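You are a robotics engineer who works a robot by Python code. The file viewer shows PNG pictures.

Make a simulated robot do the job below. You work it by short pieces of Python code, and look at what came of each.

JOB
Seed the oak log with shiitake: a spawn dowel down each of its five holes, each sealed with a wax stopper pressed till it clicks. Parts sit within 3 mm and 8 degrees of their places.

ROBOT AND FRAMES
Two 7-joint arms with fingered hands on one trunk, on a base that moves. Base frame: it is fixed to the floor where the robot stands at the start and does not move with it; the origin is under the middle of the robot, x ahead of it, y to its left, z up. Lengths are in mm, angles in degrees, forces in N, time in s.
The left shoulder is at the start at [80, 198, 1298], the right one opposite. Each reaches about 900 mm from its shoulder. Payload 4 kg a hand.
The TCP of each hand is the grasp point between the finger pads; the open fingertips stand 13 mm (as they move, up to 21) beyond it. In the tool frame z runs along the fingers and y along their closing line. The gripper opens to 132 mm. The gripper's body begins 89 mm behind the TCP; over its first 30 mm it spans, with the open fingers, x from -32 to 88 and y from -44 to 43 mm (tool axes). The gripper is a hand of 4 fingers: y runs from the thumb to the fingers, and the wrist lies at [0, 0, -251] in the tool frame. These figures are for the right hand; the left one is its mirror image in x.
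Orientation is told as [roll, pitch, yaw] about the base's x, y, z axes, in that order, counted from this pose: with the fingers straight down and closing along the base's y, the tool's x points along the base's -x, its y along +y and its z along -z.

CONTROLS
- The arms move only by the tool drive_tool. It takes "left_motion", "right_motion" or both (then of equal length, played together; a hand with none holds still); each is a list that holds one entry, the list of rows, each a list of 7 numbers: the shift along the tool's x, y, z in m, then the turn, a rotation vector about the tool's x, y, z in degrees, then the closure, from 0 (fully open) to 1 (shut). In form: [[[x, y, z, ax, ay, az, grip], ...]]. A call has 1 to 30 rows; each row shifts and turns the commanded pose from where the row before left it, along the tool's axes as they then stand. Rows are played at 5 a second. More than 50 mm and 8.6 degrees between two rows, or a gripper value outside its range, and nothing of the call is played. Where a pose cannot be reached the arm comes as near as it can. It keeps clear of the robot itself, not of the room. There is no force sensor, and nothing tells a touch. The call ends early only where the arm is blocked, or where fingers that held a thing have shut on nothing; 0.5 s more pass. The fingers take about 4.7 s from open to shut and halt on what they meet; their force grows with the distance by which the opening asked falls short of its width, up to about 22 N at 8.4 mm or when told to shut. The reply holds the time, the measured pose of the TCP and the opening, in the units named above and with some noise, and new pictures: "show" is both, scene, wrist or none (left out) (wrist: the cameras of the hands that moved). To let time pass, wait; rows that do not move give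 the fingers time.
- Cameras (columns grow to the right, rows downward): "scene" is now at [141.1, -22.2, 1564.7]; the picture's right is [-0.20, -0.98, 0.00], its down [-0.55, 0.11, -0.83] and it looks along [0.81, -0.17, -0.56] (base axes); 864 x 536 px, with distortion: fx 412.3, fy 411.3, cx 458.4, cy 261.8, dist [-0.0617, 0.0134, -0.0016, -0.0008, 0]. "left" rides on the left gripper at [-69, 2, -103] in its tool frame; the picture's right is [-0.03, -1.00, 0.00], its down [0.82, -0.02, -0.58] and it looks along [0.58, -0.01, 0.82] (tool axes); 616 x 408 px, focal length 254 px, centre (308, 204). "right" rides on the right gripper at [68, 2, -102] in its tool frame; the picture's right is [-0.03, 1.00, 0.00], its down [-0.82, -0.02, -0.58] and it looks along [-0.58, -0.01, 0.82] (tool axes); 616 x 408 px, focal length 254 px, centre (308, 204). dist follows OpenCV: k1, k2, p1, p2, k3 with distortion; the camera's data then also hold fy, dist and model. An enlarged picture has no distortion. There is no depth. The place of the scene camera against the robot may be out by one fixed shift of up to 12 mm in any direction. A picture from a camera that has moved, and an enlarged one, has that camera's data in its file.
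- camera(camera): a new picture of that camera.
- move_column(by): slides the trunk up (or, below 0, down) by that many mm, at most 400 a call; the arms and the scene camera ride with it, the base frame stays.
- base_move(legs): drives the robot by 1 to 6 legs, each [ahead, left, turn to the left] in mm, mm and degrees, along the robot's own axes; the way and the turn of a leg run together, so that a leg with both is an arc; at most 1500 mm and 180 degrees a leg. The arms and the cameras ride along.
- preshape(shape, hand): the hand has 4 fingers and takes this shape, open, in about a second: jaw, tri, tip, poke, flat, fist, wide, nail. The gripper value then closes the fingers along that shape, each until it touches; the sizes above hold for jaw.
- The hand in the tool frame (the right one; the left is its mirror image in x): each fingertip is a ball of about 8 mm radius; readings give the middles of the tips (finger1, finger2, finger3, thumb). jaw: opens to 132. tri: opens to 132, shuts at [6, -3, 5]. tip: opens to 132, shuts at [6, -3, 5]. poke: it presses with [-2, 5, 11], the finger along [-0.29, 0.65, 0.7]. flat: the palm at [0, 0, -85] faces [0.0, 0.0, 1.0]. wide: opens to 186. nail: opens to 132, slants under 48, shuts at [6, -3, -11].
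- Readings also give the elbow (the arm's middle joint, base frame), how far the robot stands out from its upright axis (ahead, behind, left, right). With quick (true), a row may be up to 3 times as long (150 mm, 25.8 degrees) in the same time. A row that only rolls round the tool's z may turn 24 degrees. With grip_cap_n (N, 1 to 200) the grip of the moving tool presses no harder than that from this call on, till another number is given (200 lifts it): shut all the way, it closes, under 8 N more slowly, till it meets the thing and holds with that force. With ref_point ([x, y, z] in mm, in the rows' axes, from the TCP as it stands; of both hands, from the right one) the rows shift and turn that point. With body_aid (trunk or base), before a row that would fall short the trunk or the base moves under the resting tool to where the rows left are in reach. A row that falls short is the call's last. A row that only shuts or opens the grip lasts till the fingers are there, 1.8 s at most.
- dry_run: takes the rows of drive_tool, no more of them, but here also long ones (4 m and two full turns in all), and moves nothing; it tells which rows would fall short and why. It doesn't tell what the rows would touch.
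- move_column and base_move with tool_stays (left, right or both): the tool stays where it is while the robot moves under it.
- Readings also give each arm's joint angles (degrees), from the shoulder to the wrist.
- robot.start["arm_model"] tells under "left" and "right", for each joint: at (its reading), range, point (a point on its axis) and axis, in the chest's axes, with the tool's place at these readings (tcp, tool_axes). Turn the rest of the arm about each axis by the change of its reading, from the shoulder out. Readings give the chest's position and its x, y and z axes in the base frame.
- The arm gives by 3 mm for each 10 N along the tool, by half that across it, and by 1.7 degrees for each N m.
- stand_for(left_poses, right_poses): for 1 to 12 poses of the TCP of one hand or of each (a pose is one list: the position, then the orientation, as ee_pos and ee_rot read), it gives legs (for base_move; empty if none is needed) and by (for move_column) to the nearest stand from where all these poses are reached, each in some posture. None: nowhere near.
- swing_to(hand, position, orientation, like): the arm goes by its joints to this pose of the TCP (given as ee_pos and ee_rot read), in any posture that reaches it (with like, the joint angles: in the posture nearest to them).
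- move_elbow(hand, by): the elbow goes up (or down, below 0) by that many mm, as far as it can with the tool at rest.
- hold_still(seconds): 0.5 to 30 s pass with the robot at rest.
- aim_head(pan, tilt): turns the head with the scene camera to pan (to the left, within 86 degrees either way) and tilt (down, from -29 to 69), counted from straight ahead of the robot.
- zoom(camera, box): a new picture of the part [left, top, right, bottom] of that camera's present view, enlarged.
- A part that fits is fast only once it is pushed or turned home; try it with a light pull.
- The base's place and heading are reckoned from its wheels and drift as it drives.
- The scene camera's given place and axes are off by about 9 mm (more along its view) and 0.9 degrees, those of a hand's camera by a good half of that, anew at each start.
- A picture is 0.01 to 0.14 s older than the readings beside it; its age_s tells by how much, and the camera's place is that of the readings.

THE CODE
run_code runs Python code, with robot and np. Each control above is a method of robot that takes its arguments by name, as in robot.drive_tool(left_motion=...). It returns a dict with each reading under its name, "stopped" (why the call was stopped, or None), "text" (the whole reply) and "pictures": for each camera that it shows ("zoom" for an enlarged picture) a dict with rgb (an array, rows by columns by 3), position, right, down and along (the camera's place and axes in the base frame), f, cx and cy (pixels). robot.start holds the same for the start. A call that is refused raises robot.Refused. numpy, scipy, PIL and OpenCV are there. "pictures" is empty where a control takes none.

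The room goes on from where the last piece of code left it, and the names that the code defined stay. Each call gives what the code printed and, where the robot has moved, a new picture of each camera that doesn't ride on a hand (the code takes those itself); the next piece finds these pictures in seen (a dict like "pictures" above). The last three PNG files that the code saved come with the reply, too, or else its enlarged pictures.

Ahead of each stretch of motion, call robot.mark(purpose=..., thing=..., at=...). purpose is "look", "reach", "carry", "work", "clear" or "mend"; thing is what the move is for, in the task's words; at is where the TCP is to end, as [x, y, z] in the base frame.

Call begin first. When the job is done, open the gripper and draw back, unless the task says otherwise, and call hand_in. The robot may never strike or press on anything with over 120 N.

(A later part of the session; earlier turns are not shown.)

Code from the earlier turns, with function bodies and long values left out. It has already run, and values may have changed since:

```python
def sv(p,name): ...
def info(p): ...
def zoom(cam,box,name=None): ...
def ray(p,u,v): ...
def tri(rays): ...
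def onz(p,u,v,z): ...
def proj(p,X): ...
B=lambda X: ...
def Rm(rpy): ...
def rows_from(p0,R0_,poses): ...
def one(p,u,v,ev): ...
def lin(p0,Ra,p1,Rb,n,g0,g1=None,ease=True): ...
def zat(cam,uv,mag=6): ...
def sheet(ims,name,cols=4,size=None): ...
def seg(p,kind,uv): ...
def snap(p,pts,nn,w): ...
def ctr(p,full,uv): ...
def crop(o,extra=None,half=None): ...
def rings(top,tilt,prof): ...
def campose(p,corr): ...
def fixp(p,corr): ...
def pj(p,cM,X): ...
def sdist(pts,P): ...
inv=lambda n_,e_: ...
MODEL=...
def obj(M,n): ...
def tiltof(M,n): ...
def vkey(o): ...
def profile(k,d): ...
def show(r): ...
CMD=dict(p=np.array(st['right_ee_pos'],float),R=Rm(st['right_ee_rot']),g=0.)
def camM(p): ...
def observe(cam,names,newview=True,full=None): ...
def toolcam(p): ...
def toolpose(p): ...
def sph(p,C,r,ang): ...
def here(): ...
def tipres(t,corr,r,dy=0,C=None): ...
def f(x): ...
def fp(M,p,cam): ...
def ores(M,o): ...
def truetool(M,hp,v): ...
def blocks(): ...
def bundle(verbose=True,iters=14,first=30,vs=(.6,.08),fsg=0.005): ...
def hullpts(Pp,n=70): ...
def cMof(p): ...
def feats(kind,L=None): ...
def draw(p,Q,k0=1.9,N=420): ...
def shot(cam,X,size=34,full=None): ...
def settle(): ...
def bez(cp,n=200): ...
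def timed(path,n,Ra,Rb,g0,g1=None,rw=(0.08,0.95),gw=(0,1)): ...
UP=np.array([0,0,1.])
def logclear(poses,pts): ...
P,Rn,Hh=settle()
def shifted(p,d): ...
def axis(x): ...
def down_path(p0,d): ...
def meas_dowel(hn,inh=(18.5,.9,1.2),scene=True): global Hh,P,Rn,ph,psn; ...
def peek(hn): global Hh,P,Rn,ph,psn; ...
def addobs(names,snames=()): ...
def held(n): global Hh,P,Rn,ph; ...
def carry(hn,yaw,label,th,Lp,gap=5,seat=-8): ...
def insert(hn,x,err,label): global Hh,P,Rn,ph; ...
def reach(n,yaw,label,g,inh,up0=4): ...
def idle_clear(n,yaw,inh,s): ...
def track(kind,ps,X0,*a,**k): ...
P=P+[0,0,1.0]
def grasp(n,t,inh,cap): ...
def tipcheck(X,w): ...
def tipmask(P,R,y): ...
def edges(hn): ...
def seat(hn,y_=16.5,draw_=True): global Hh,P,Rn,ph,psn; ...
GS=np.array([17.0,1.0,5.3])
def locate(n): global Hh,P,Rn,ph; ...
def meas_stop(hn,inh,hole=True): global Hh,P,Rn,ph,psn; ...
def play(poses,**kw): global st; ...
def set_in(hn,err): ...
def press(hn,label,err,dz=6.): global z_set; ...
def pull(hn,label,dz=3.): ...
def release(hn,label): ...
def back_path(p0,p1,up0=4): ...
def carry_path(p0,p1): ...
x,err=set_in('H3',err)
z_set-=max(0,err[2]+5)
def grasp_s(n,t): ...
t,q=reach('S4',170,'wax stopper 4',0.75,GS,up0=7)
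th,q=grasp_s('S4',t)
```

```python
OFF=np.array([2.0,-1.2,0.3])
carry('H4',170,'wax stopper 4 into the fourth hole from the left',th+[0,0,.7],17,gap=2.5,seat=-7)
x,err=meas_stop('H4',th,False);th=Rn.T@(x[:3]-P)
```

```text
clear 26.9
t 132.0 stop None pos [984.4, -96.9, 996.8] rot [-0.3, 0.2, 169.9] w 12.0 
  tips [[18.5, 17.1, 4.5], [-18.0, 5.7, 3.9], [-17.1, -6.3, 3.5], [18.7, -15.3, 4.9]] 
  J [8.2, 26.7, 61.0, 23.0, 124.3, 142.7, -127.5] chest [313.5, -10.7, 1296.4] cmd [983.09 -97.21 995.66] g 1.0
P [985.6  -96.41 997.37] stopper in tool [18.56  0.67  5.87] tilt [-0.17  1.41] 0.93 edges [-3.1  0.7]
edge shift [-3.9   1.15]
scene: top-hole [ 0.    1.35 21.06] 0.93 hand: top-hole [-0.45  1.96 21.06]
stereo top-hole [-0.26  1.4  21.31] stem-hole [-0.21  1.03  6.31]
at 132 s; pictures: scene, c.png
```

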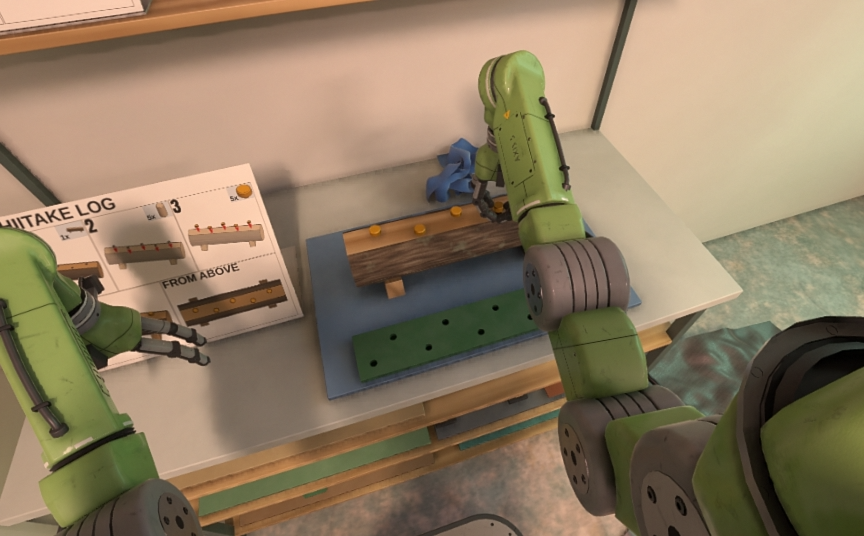

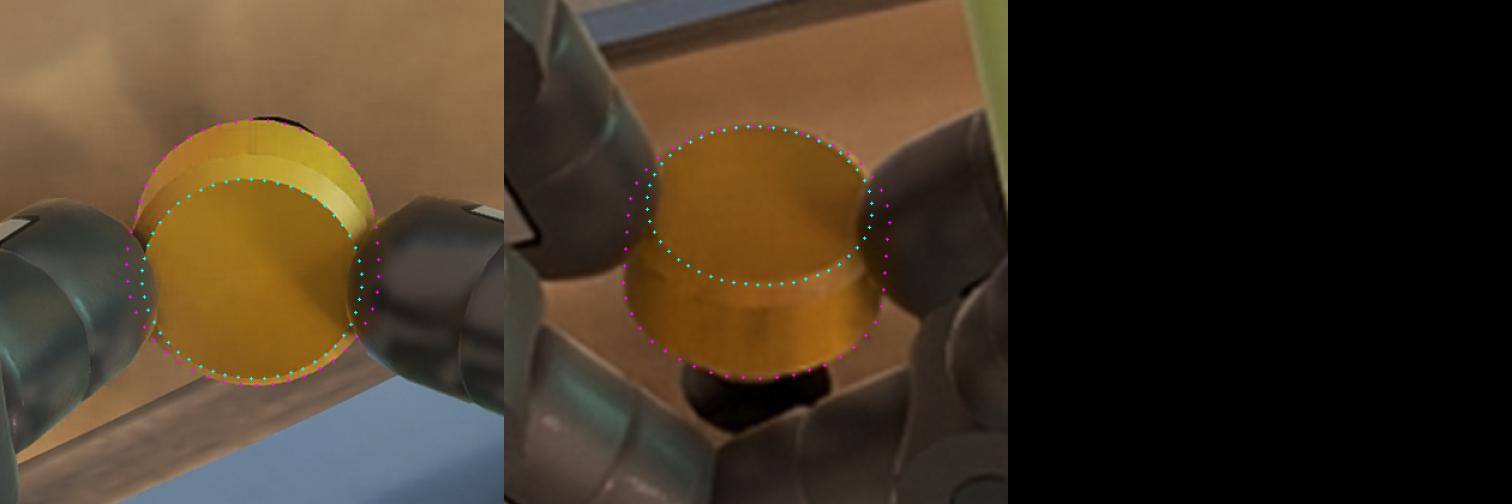

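```python
x,err=set_in('H4',err+[.3,0,0]);assert err[2]<-3 and np.linalg.norm(err[:2])<1.8
press('H4','wax stopper 4',err,5+max(0,err[2]+5.5));z_set-=max(0,err[2]+5)
pull('H4','wax stopper 4',2.5)
```

```text
t 133.2 stop None pos [984.9, -97.6, 985.3] rot [-0.2, 0.3, 170.0] w 12.1 
  tips [[18.5, 17.1, 4.5], [-18.0, 5.7, 3.9], [-17.1, -6.3, 3.5], [18.7, -15.3, 4.9]] 
  J [8.4, 25.8, 59.6, 24.6, 125.6, 141.1, -126.4] chest [313.0, -10.6, 1296.5] cmd [983.02 -98.03 984.35] g 1.0
P [985.47 -97.53 985.87] stopper in tool [18.47  0.67  5.41] tilt [-0.13  0.75] 0.89 edges [1.7 0.8]
edge shift [0.9  1.25]
scene: top-hole [ 0.12 -0.36 10.05] 0.84 hand: top-hole [-0.77  0.78 10.05]
stereo top-hole [-0.42 -0.27 10.58] stem-hole [-0.38 -0.47 -4.42]
t 134.0 stop None pos [984.8, -97.2, 984.9] rot [-0.6, 0.6, 170.0] w 12.2 
  tips [[18.5, 17.1, 4.5], [-18.0, 5.7, 3.9], [-17.1, -6.3, 3.5], [18.7, -15.3, 4.9]] 
  J [8.4, 25.6, 59.0, 25.3, 126.1, 140.3, -125.8] chest [311.6, -10.1, 1297.9] cmd [983.21 -97.8  978.27] g 1.0
hand: height 9.19 n off -0.12 tilt [-0.07  0.15] 0.94 in tool [18.39  0.84  4.89]
scene: if centred [0.   0.01 9.58] tilt [-0.23  0.37] 0.91
t 135.2 stop None pos [983.7, -98.6, 985.5] rot [-0.3, 0.3, 169.9] w 12.0 
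  tips [[17.4, 16.3, 4.4], [-18.0, 5.7, 3.9], [-17.1, -6.3, 3.5], [18.7, -15.3, 4.9]] 
  J [8.4, 25.7, 59.7, 24.6, 125.5, 141.1, -126.4] chest [313.9, -11.0, 1296.7] cmd [983.21 -97.8  986.27] g 1.0
hand: height 10.52 n off -0.05 tilt [-0.38  0.1 ] 0.91 in tool [18.75  0.57  6.  ]
scene: if centred [0.01 0.08 9.85] tilt [ 0.14 -0.48] 0.9
at 135 s; pictures: scene, a.png, c.png
```

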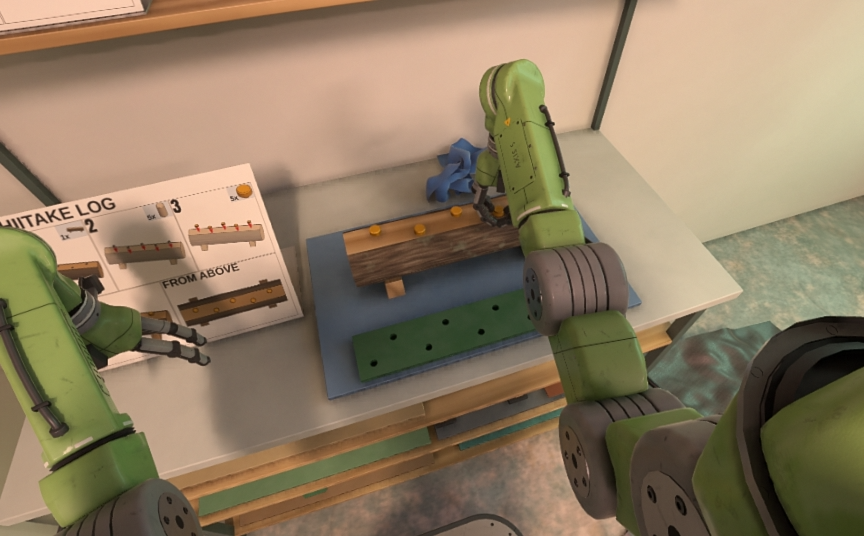

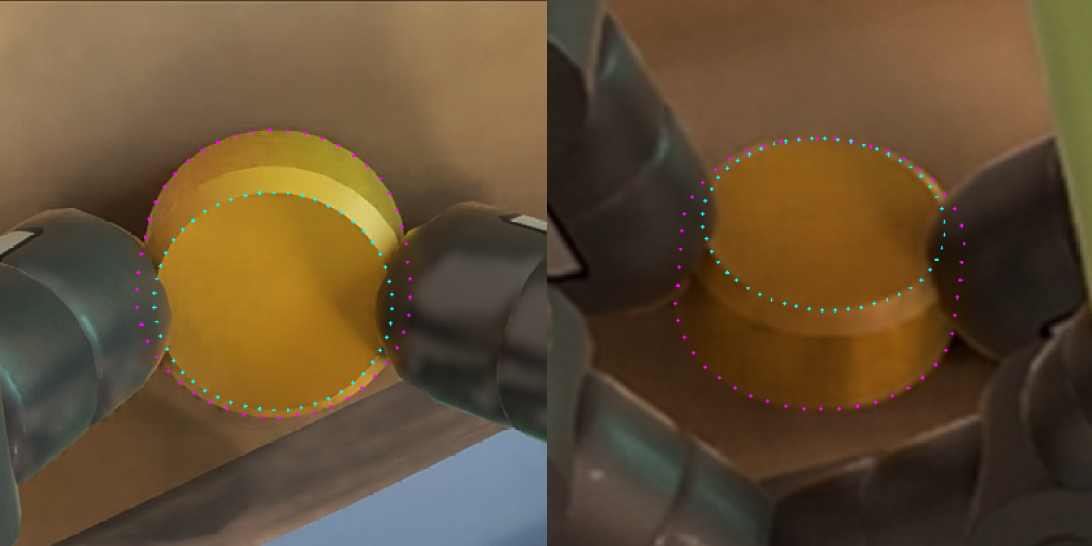

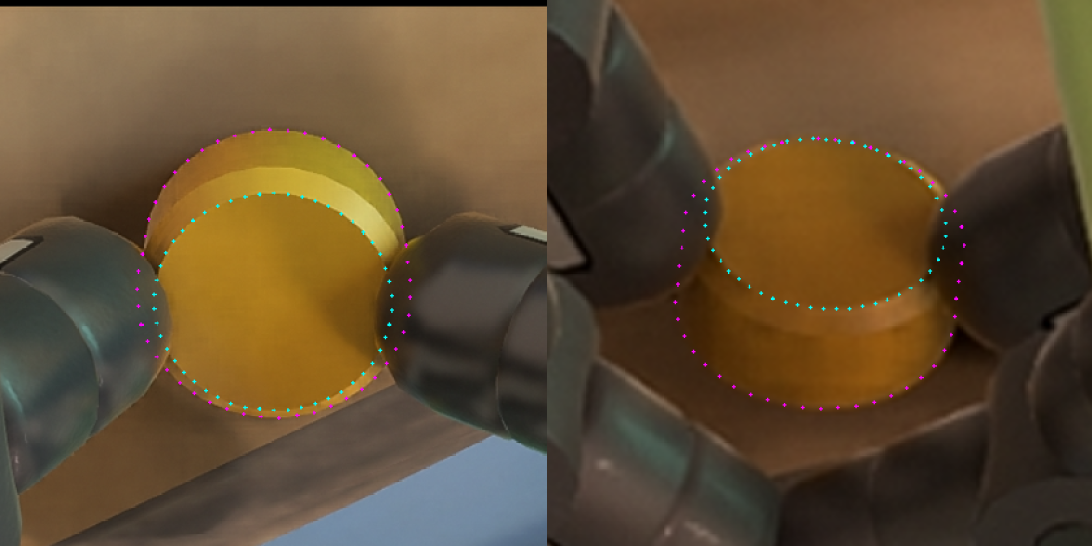

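```python
play(timed(bez([CMD['p'],CMD['p']+2.2*UP]),2,CMD['R'],CMD['R'],1.0));seat('H4',15)
```

```text
t 136.0 stop None pos [983.9, -98.7, 989.7] rot [-0.4, 0.3, 170.0] w 10.0 
  tips [[17.5, 12.4, 3.5], [-18.0, 5.7, 3.9], [-17.1, -6.3, 3.5], [18.9, -11.3, 3.2]] 
  J [8.5, 26.0, 60.1, 24.1, 125.2, 141.5, -126.9] chest [312.4, -11.0, 1296.7] cmd [983.21 -97.8  988.47] g 1.0
hand: height 11.7 n off -0.0 tilt [-0.18  0.23] 0.93 in tool [18.19 -0.77 10.81]
scene: if centred [0.01 0.08 9.69] tilt [-0.33  0.19] 0.84
at 136 s; pictures: scene, c.png
```

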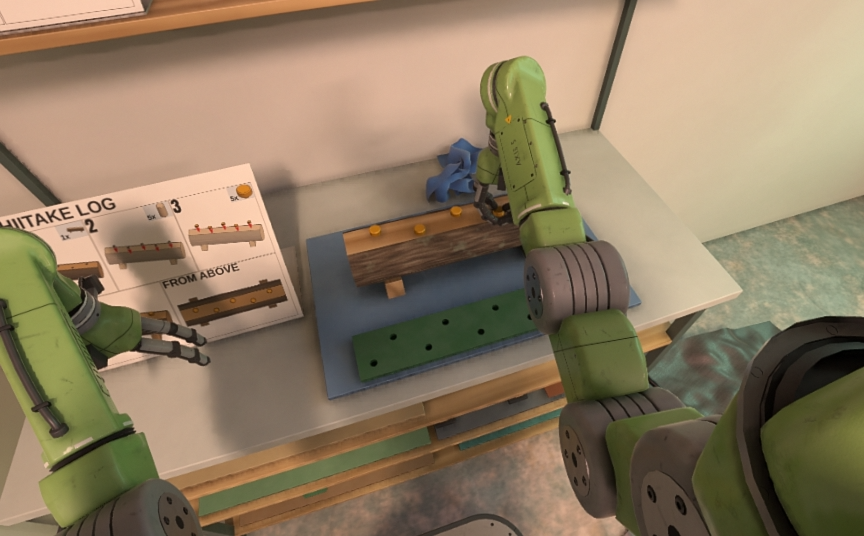

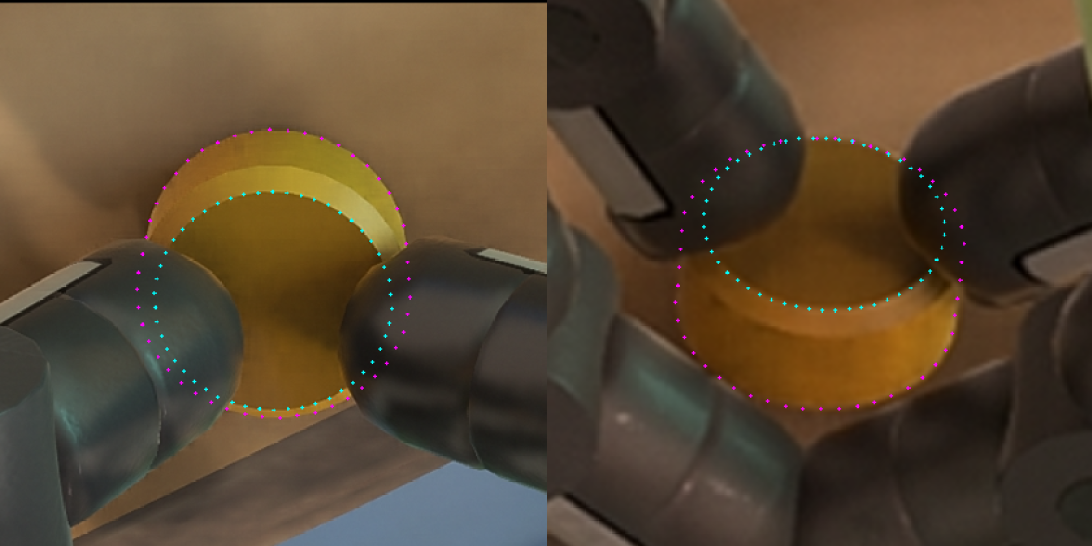

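```python
release('H4','wax stopper 4')
OFF=np.array([2.4,-1.3,0.1])
def grasp_s(n,t):
    er=t-GS;assert np.abs(er).max()<4.5
    p1=CMD['p']+Rn@(er*[.8,.8,0]+[.3,0,0]);p2=p1+Rn@[0,0,max(er[2],0)+.7]
    play([((p1*2+p2)/3,CMD['R'],CMD['g']),(p2,CMD['R'],CMD['g']),(p2,CMD['R'],1.0)],grip_cap_n=10)
    return held(n)
t,q=reach('S5',162,'wax stopper 5',0.75,GS,up0=7);assert q>.7
th,q=grasp_s('S5',t)
```

```text
t 137.0 stop None pos [984.0, -100.3, 987.7] rot [-0.3, 0.3, 169.9] w 34.0 
  tips [[17.5, 24.3, 3.8], [-18.8, 23.8, 4.4], [-17.1, -23.7, 4.6], [18.1, -24.9, 5.2]] 
  J [8.5, 26.0, 59.9, 24.1, 125.3, 141.5, -126.8] chest [313.5, -11.3, 1297.1] cmd [983.21 -97.8  988.47] g 0.75
hand: height 10.6 n off -0.09 tilt [-0.21 -0.07] 1.0 in tool [18.35 -0.6   8.57]
scene: if centred [-0.01 -0.04  9.8 ] tilt [-0.13  0.48] 0.91
clear 26.7
t 140.3 stop None pos [834.0, -242.8, 888.4] rot [-0.4, 0.0, 162.0] w 33.9 
  tips [[17.5, 24.3, 3.8], [-18.8, 23.8, 4.4], [-17.1, -23.7, 4.6], [19.2, -23.8, 5.8]] 
  J [26.3, -24.2, 82.3, 49.7, 128.2, 137.6, -134.0] chest [312.7, -10.8, 1293.3] cmd [ 833.2  -242.88  888.91] g 0.75
P [ 835.78 -243.23  887.64] off [ 0.48 -1.08 -1.75] tilt [-0.14  0.05] 0.99 in tool [17.78  2.54  5.99]
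t 143.1 stop None pos [834.5, -245.0, 886.9] rot [-0.4, 0.1, 162.0] w 11.3 
  tips [[18.1, 17.2, 3.7], [-18.1, 3.0, 5.2], [-18.6, -6.7, 4.8], [18.9, -15.5, 4.7]] 
  J [26.6, -23.9, 82.0, 49.6, 128.5, 137.3, -134.0] chest [312.4, -10.5, 1293.2] cmd [ 833.71 -244.33  887.52] g 1.0
P [ 835.46 -244.52  887.75] held in tool [17.14  0.53  4.99] tilt [-0.36  0.23] 0.92
at 143 s; pictures: scene, c.png, b.png
```

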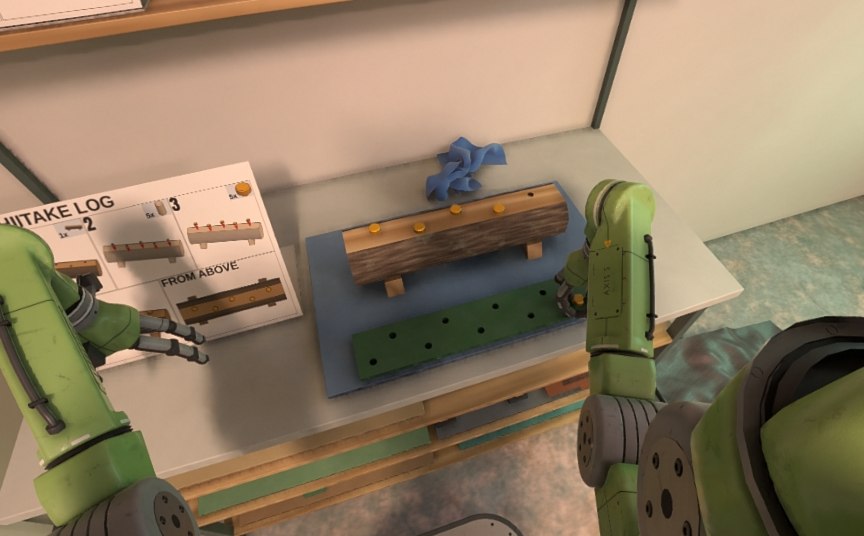

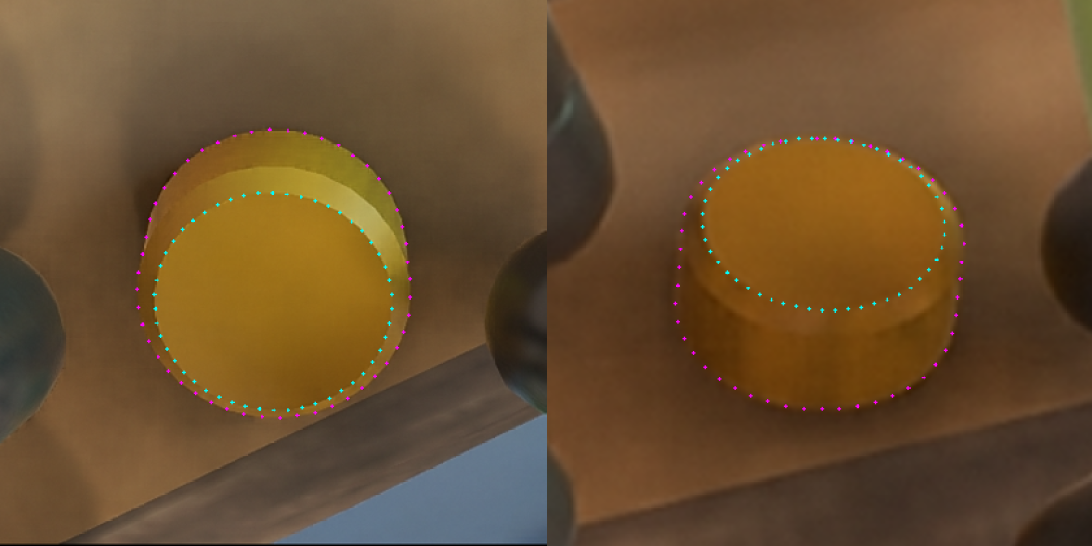

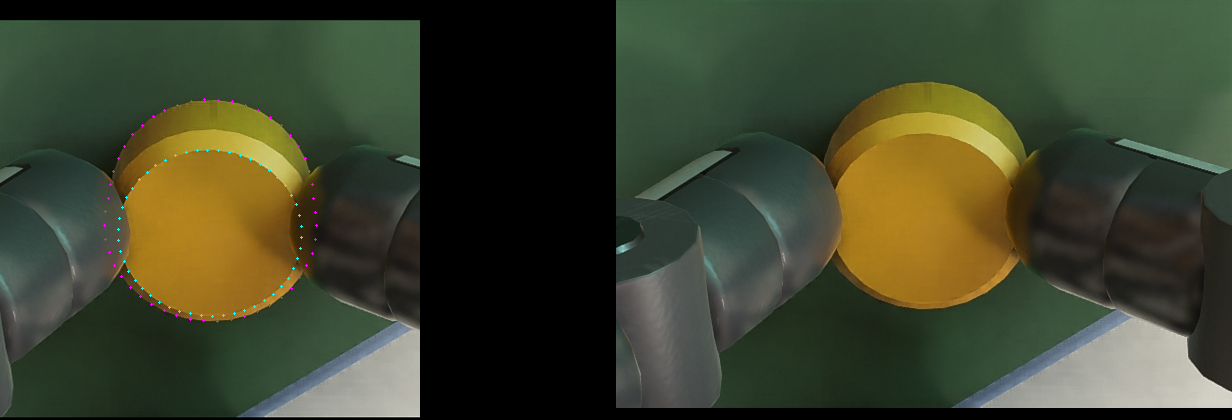

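```python
OFF=np.array([1.5,-0.6,0.7])
carry('H5',164,'wax stopper 5 into the right-hand hole',th+[0,0,.7],17,gap=2.5,seat=-7)
x,err=meas_stop('H5',th,False);th=Rn.T@(x[:3]-P)
```

```text
clear 25.3
t 147.7 stop None pos [1030.5, -167.1, 996.3] rot [-0.2, 0.4, 163.7] w 10.8 
  tips [[18.1, 17.2, 3.7], [-18.1, 3.0, 5.2], [-18.6, -6.7, 4.8], [19.4, -14.7, 5.1]] 
  J [15.7, 41.0, 46.0, 19.5, 130.2, 134.4, -122.7] chest [313.3, -9.3, 1296.7] cmd [1031.06 -166.03  995.01] g 1.0
P [1031.89 -168.09  996.82] stopper in tool [16.99  0.6   5.92] tilt [-0.34  2.28] 0.85 edges [ 1.05 -0.25]
edge shift [0.25 0.2 ]
scene: top-hole [-1.42 -1.19 20.53] 0.74 hand: top-hole [-0.99 -1.63 20.53]
stereo top-hole [-1.16 -1.26 20.29] stem-hole [-1.07 -1.85  5.3 ]
at 148 s; pictures: scene, c.png
```

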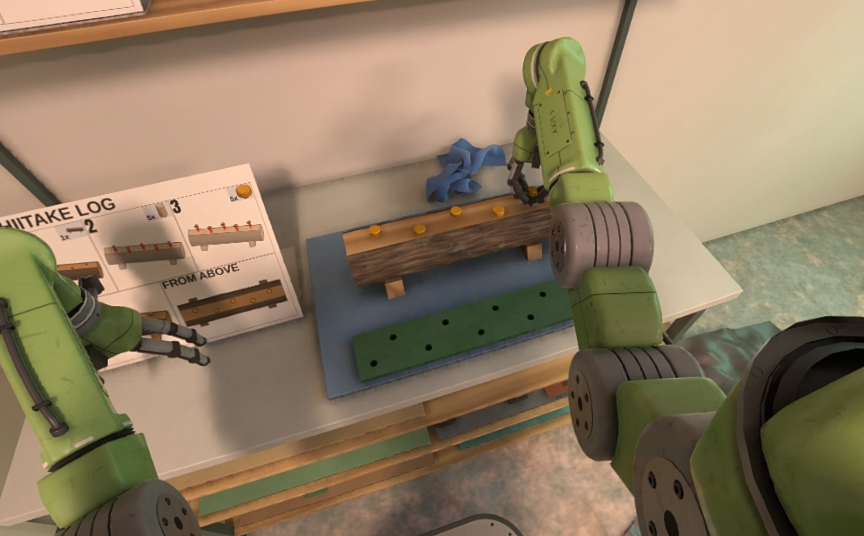

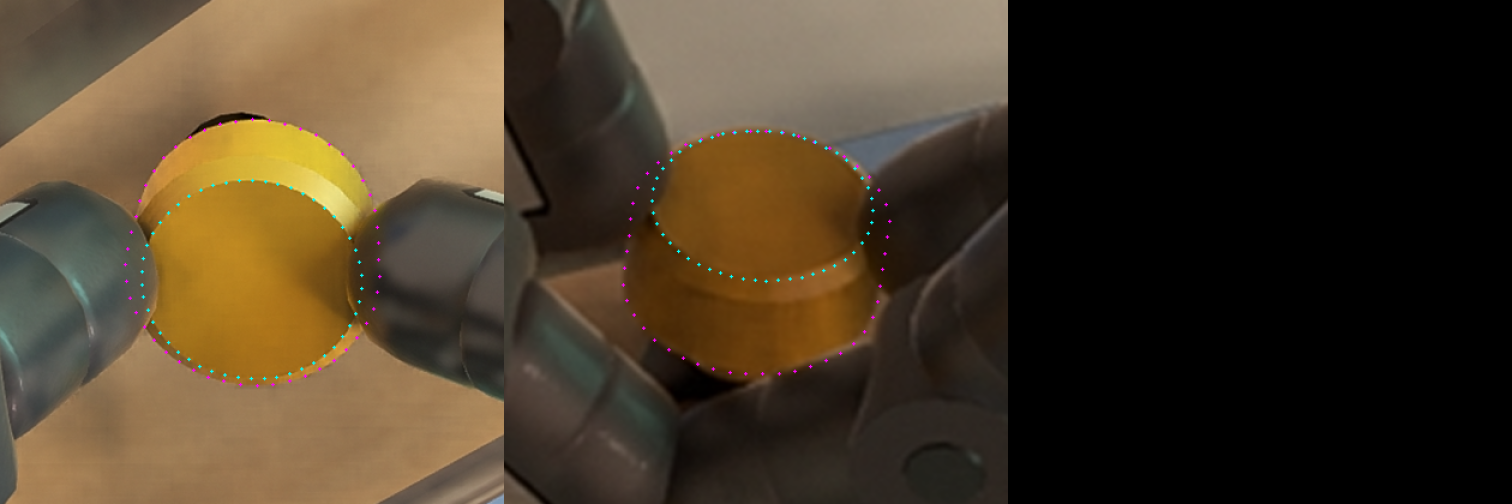

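```python
x,err=set_in('H5',err);assert err[2]<-3 and np.linalg.norm(err[:2])<1.8
press('H5','wax stopper 5',err,5+max(0,err[2]+5.5));z_set-=max(0,err[2]+5)
pull('H5','wax stopper 5',3.6)
```

```text
t 149.3 stop None pos [1032.2, -165.9, 986.1] rot [-0.3, 0.4, 163.7] w 10.8 
  tips [[18.1, 17.2, 3.7], [-18.1, 3.0, 5.2], [-18.6, -6.7, 4.8], [19.4, -14.7, 5.1]] 
  J [15.5, 41.3, 43.6, 20.5, 131.6, 132.4, -121.1] chest [312.6, -10.9, 1297.4] cmd [1031.92 -164.55  984.71] g 1.0
P [1032.38 -166.4   986.41] stopper in tool [16.89  0.78  5.28] tilt [1.02 1.44] 0.87 edges [-0.75 -1.9 ]
edge shift [-1.55 -1.45]
scene: top-hole [ 0.01 -0.04 10.75] 0.78 hand: top-hole [ 0.9   0.35 10.75]
stereo top-hole [ 0.89 -0.27  9.95] stem-hole [ 0.62 -0.65 -5.04]
t 150.1 stop None pos [1032.2, -166.1, 984.2] rot [-0.4, 0.8, 163.6] w 11.0 
  tips [[18.1, 17.2, 3.7], [-18.1, 3.0, 5.2], [-18.6, -6.7, 4.8], [19.4, -14.7, 5.1]] 
  J [15.5, 41.0, 43.5, 20.9, 131.8, 132.1, -120.9] chest [312.7, -10.9, 1297.0] cmd [1031.6  -164.22  979.25] g 1.0
hand: height 9.66 n off 0.3 tilt [-0.18  0.13] 0.91 in tool [17.04  0.92  5.43]
scene: if centred [-0.01 -0.05  9.54] tilt [-1.58 -0.94] 0.73
t 151.4 stop None pos [1033.7, -165.9, 990.6] rot [-0.3, 0.5, 163.6] w 9.0 
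  tips [[18.4, 12.9, 3.1], [-18.0, 4.1, 4.7], [-18.3, -7.8, 4.7], [18.9, -9.8, 3.2]] 
  J [15.5, 41.7, 43.9, 20.2, 131.2, 132.8, -121.4] chest [313.0, -11.6, 1298.0] cmd [1031.6  -164.22  988.31] g 1.0
hand: height 9.65 n off 0.28 tilt [-0.2  0.2] 0.95 in tool [15.84  0.53 10.69]
scene: if centred [ 0.05  0.19 10.71] tilt [-0.3   0.07] 0.59
at 151 s; pictures: scene, a.png, c.png
```

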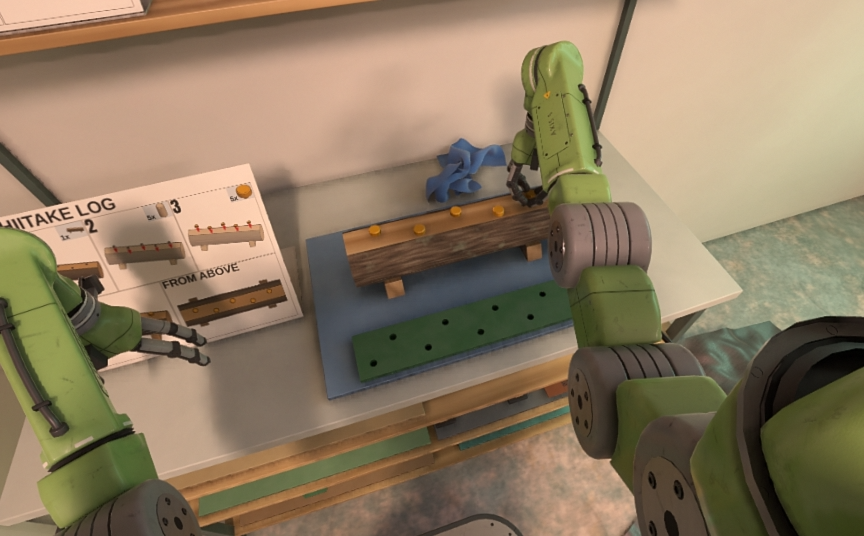

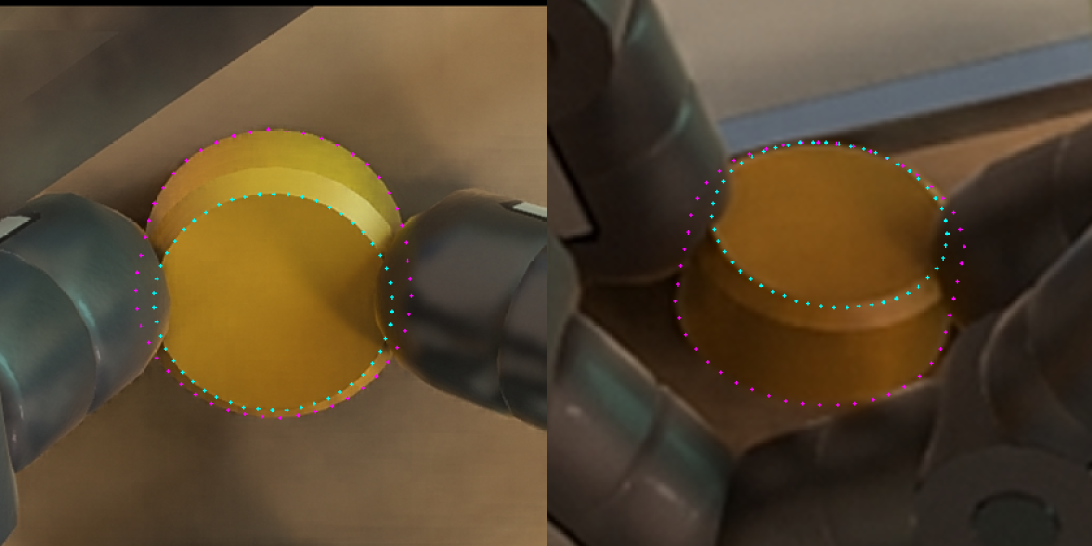

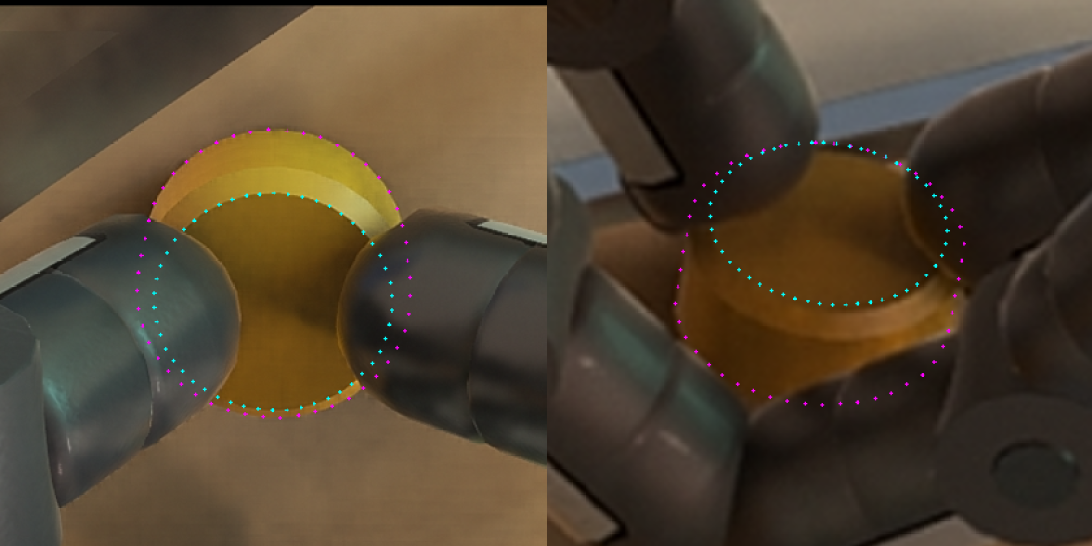

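```python
goal=np.array([890,-290,1050.]);p0=CMD['p']
robot.mark(purpose='clear',thing='wax stopper 5, let go; hand clear of the oak log',at=goal.tolist())
poses=[(p0,CMD['R'],0.75)]+timed(np.r_[bez([p0,p0+10*UP],10),bez([p0+10*UP,p0+60*UP,goal+[60,50,0],goal])],16,CMD['R'],CMD['R'],0.75,0.0)
poses=[poses[0]]+[(p,R,0.75*(1-max(0,i-1)/14)) for i,(p,R,g) in enumerate(poses[1:])]
play(poses)
settle();ims=[]
for i in range(1,6):
    Hc=obj(MODEL,'H%d'%i);X=Hc+9.7*UP;ps=shot('scene',X-5*UP)
    y,qs,im3=track('S',[ps],X,sg=(3,3,.01,.05,.05),wins=(20,14,8,4,3));ims+=im3
    o=np.array(ps['position']);d=y[:3]-o;s=((Hc-o)[:2]@d[:2])/(d[:2]@d[:2]);print(i,o+s*d-Hc,np.degrees(y[3:5]),qs)
sheet(ims,'c.png',5,.8);zoom('scene',[300,130,660,410],'a.png')
```

```text
t 155.9 stop None pos [888.9, -291.3, 1049.9] rot [-0.4, 0.4, 163.7] w 124.7 
  tips [[18.1, 74.2, 5.6], [-18.8, 73.5, 4.7], [-17.7, -73.7, 5.4], [18.3, -72.9, 4.8]] 
  J [31.1, 3.7, 96.7, 17.4, 109.1, 160.8, -159.3] chest [313.0, -12.0, 1293.9] cmd [ 890. -290. 1050.] g 0.0
1 [-0.03  0.11  9.72] [0.12 0.09] 0.89
2 [-0.01  0.07  9.86] [0.32 0.6 ] 0.96
3 [0.   0.12 9.79] [0.23 0.21] 0.91
4 [0.02 0.12 9.79] [0.56 0.7 ] 0.9
5 [0.03 0.13 9.75] [0.07 0.28] 0.9
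at 156 s; pictures: scene, c.png, a.png
```

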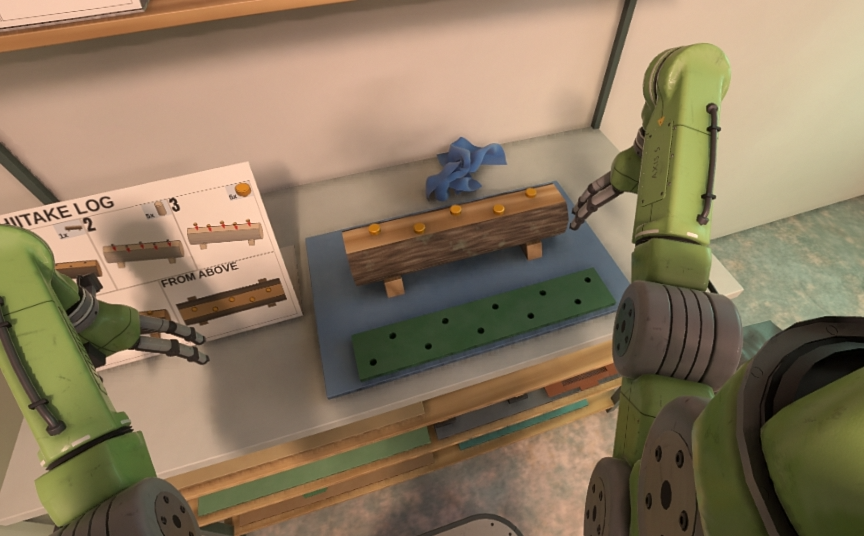

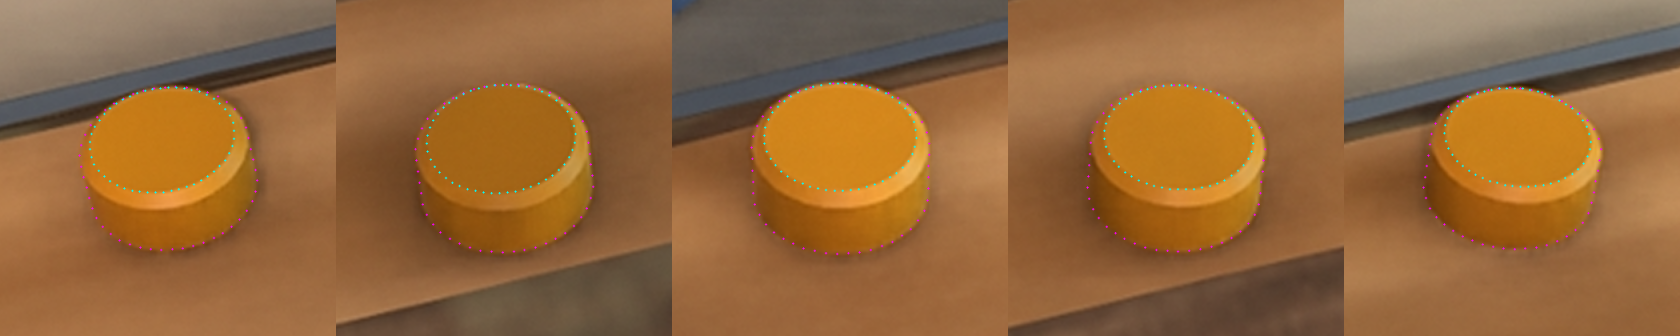

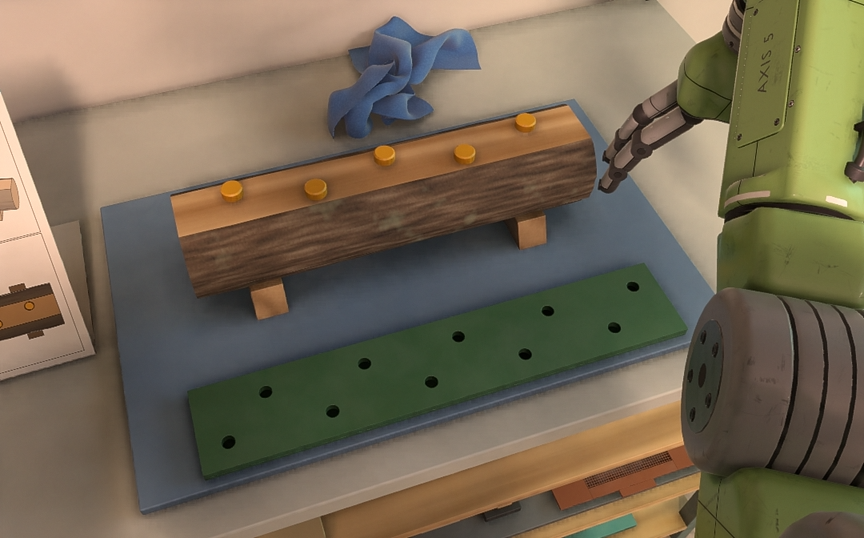

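Request:
hand_in()

```text
Handed in.
```

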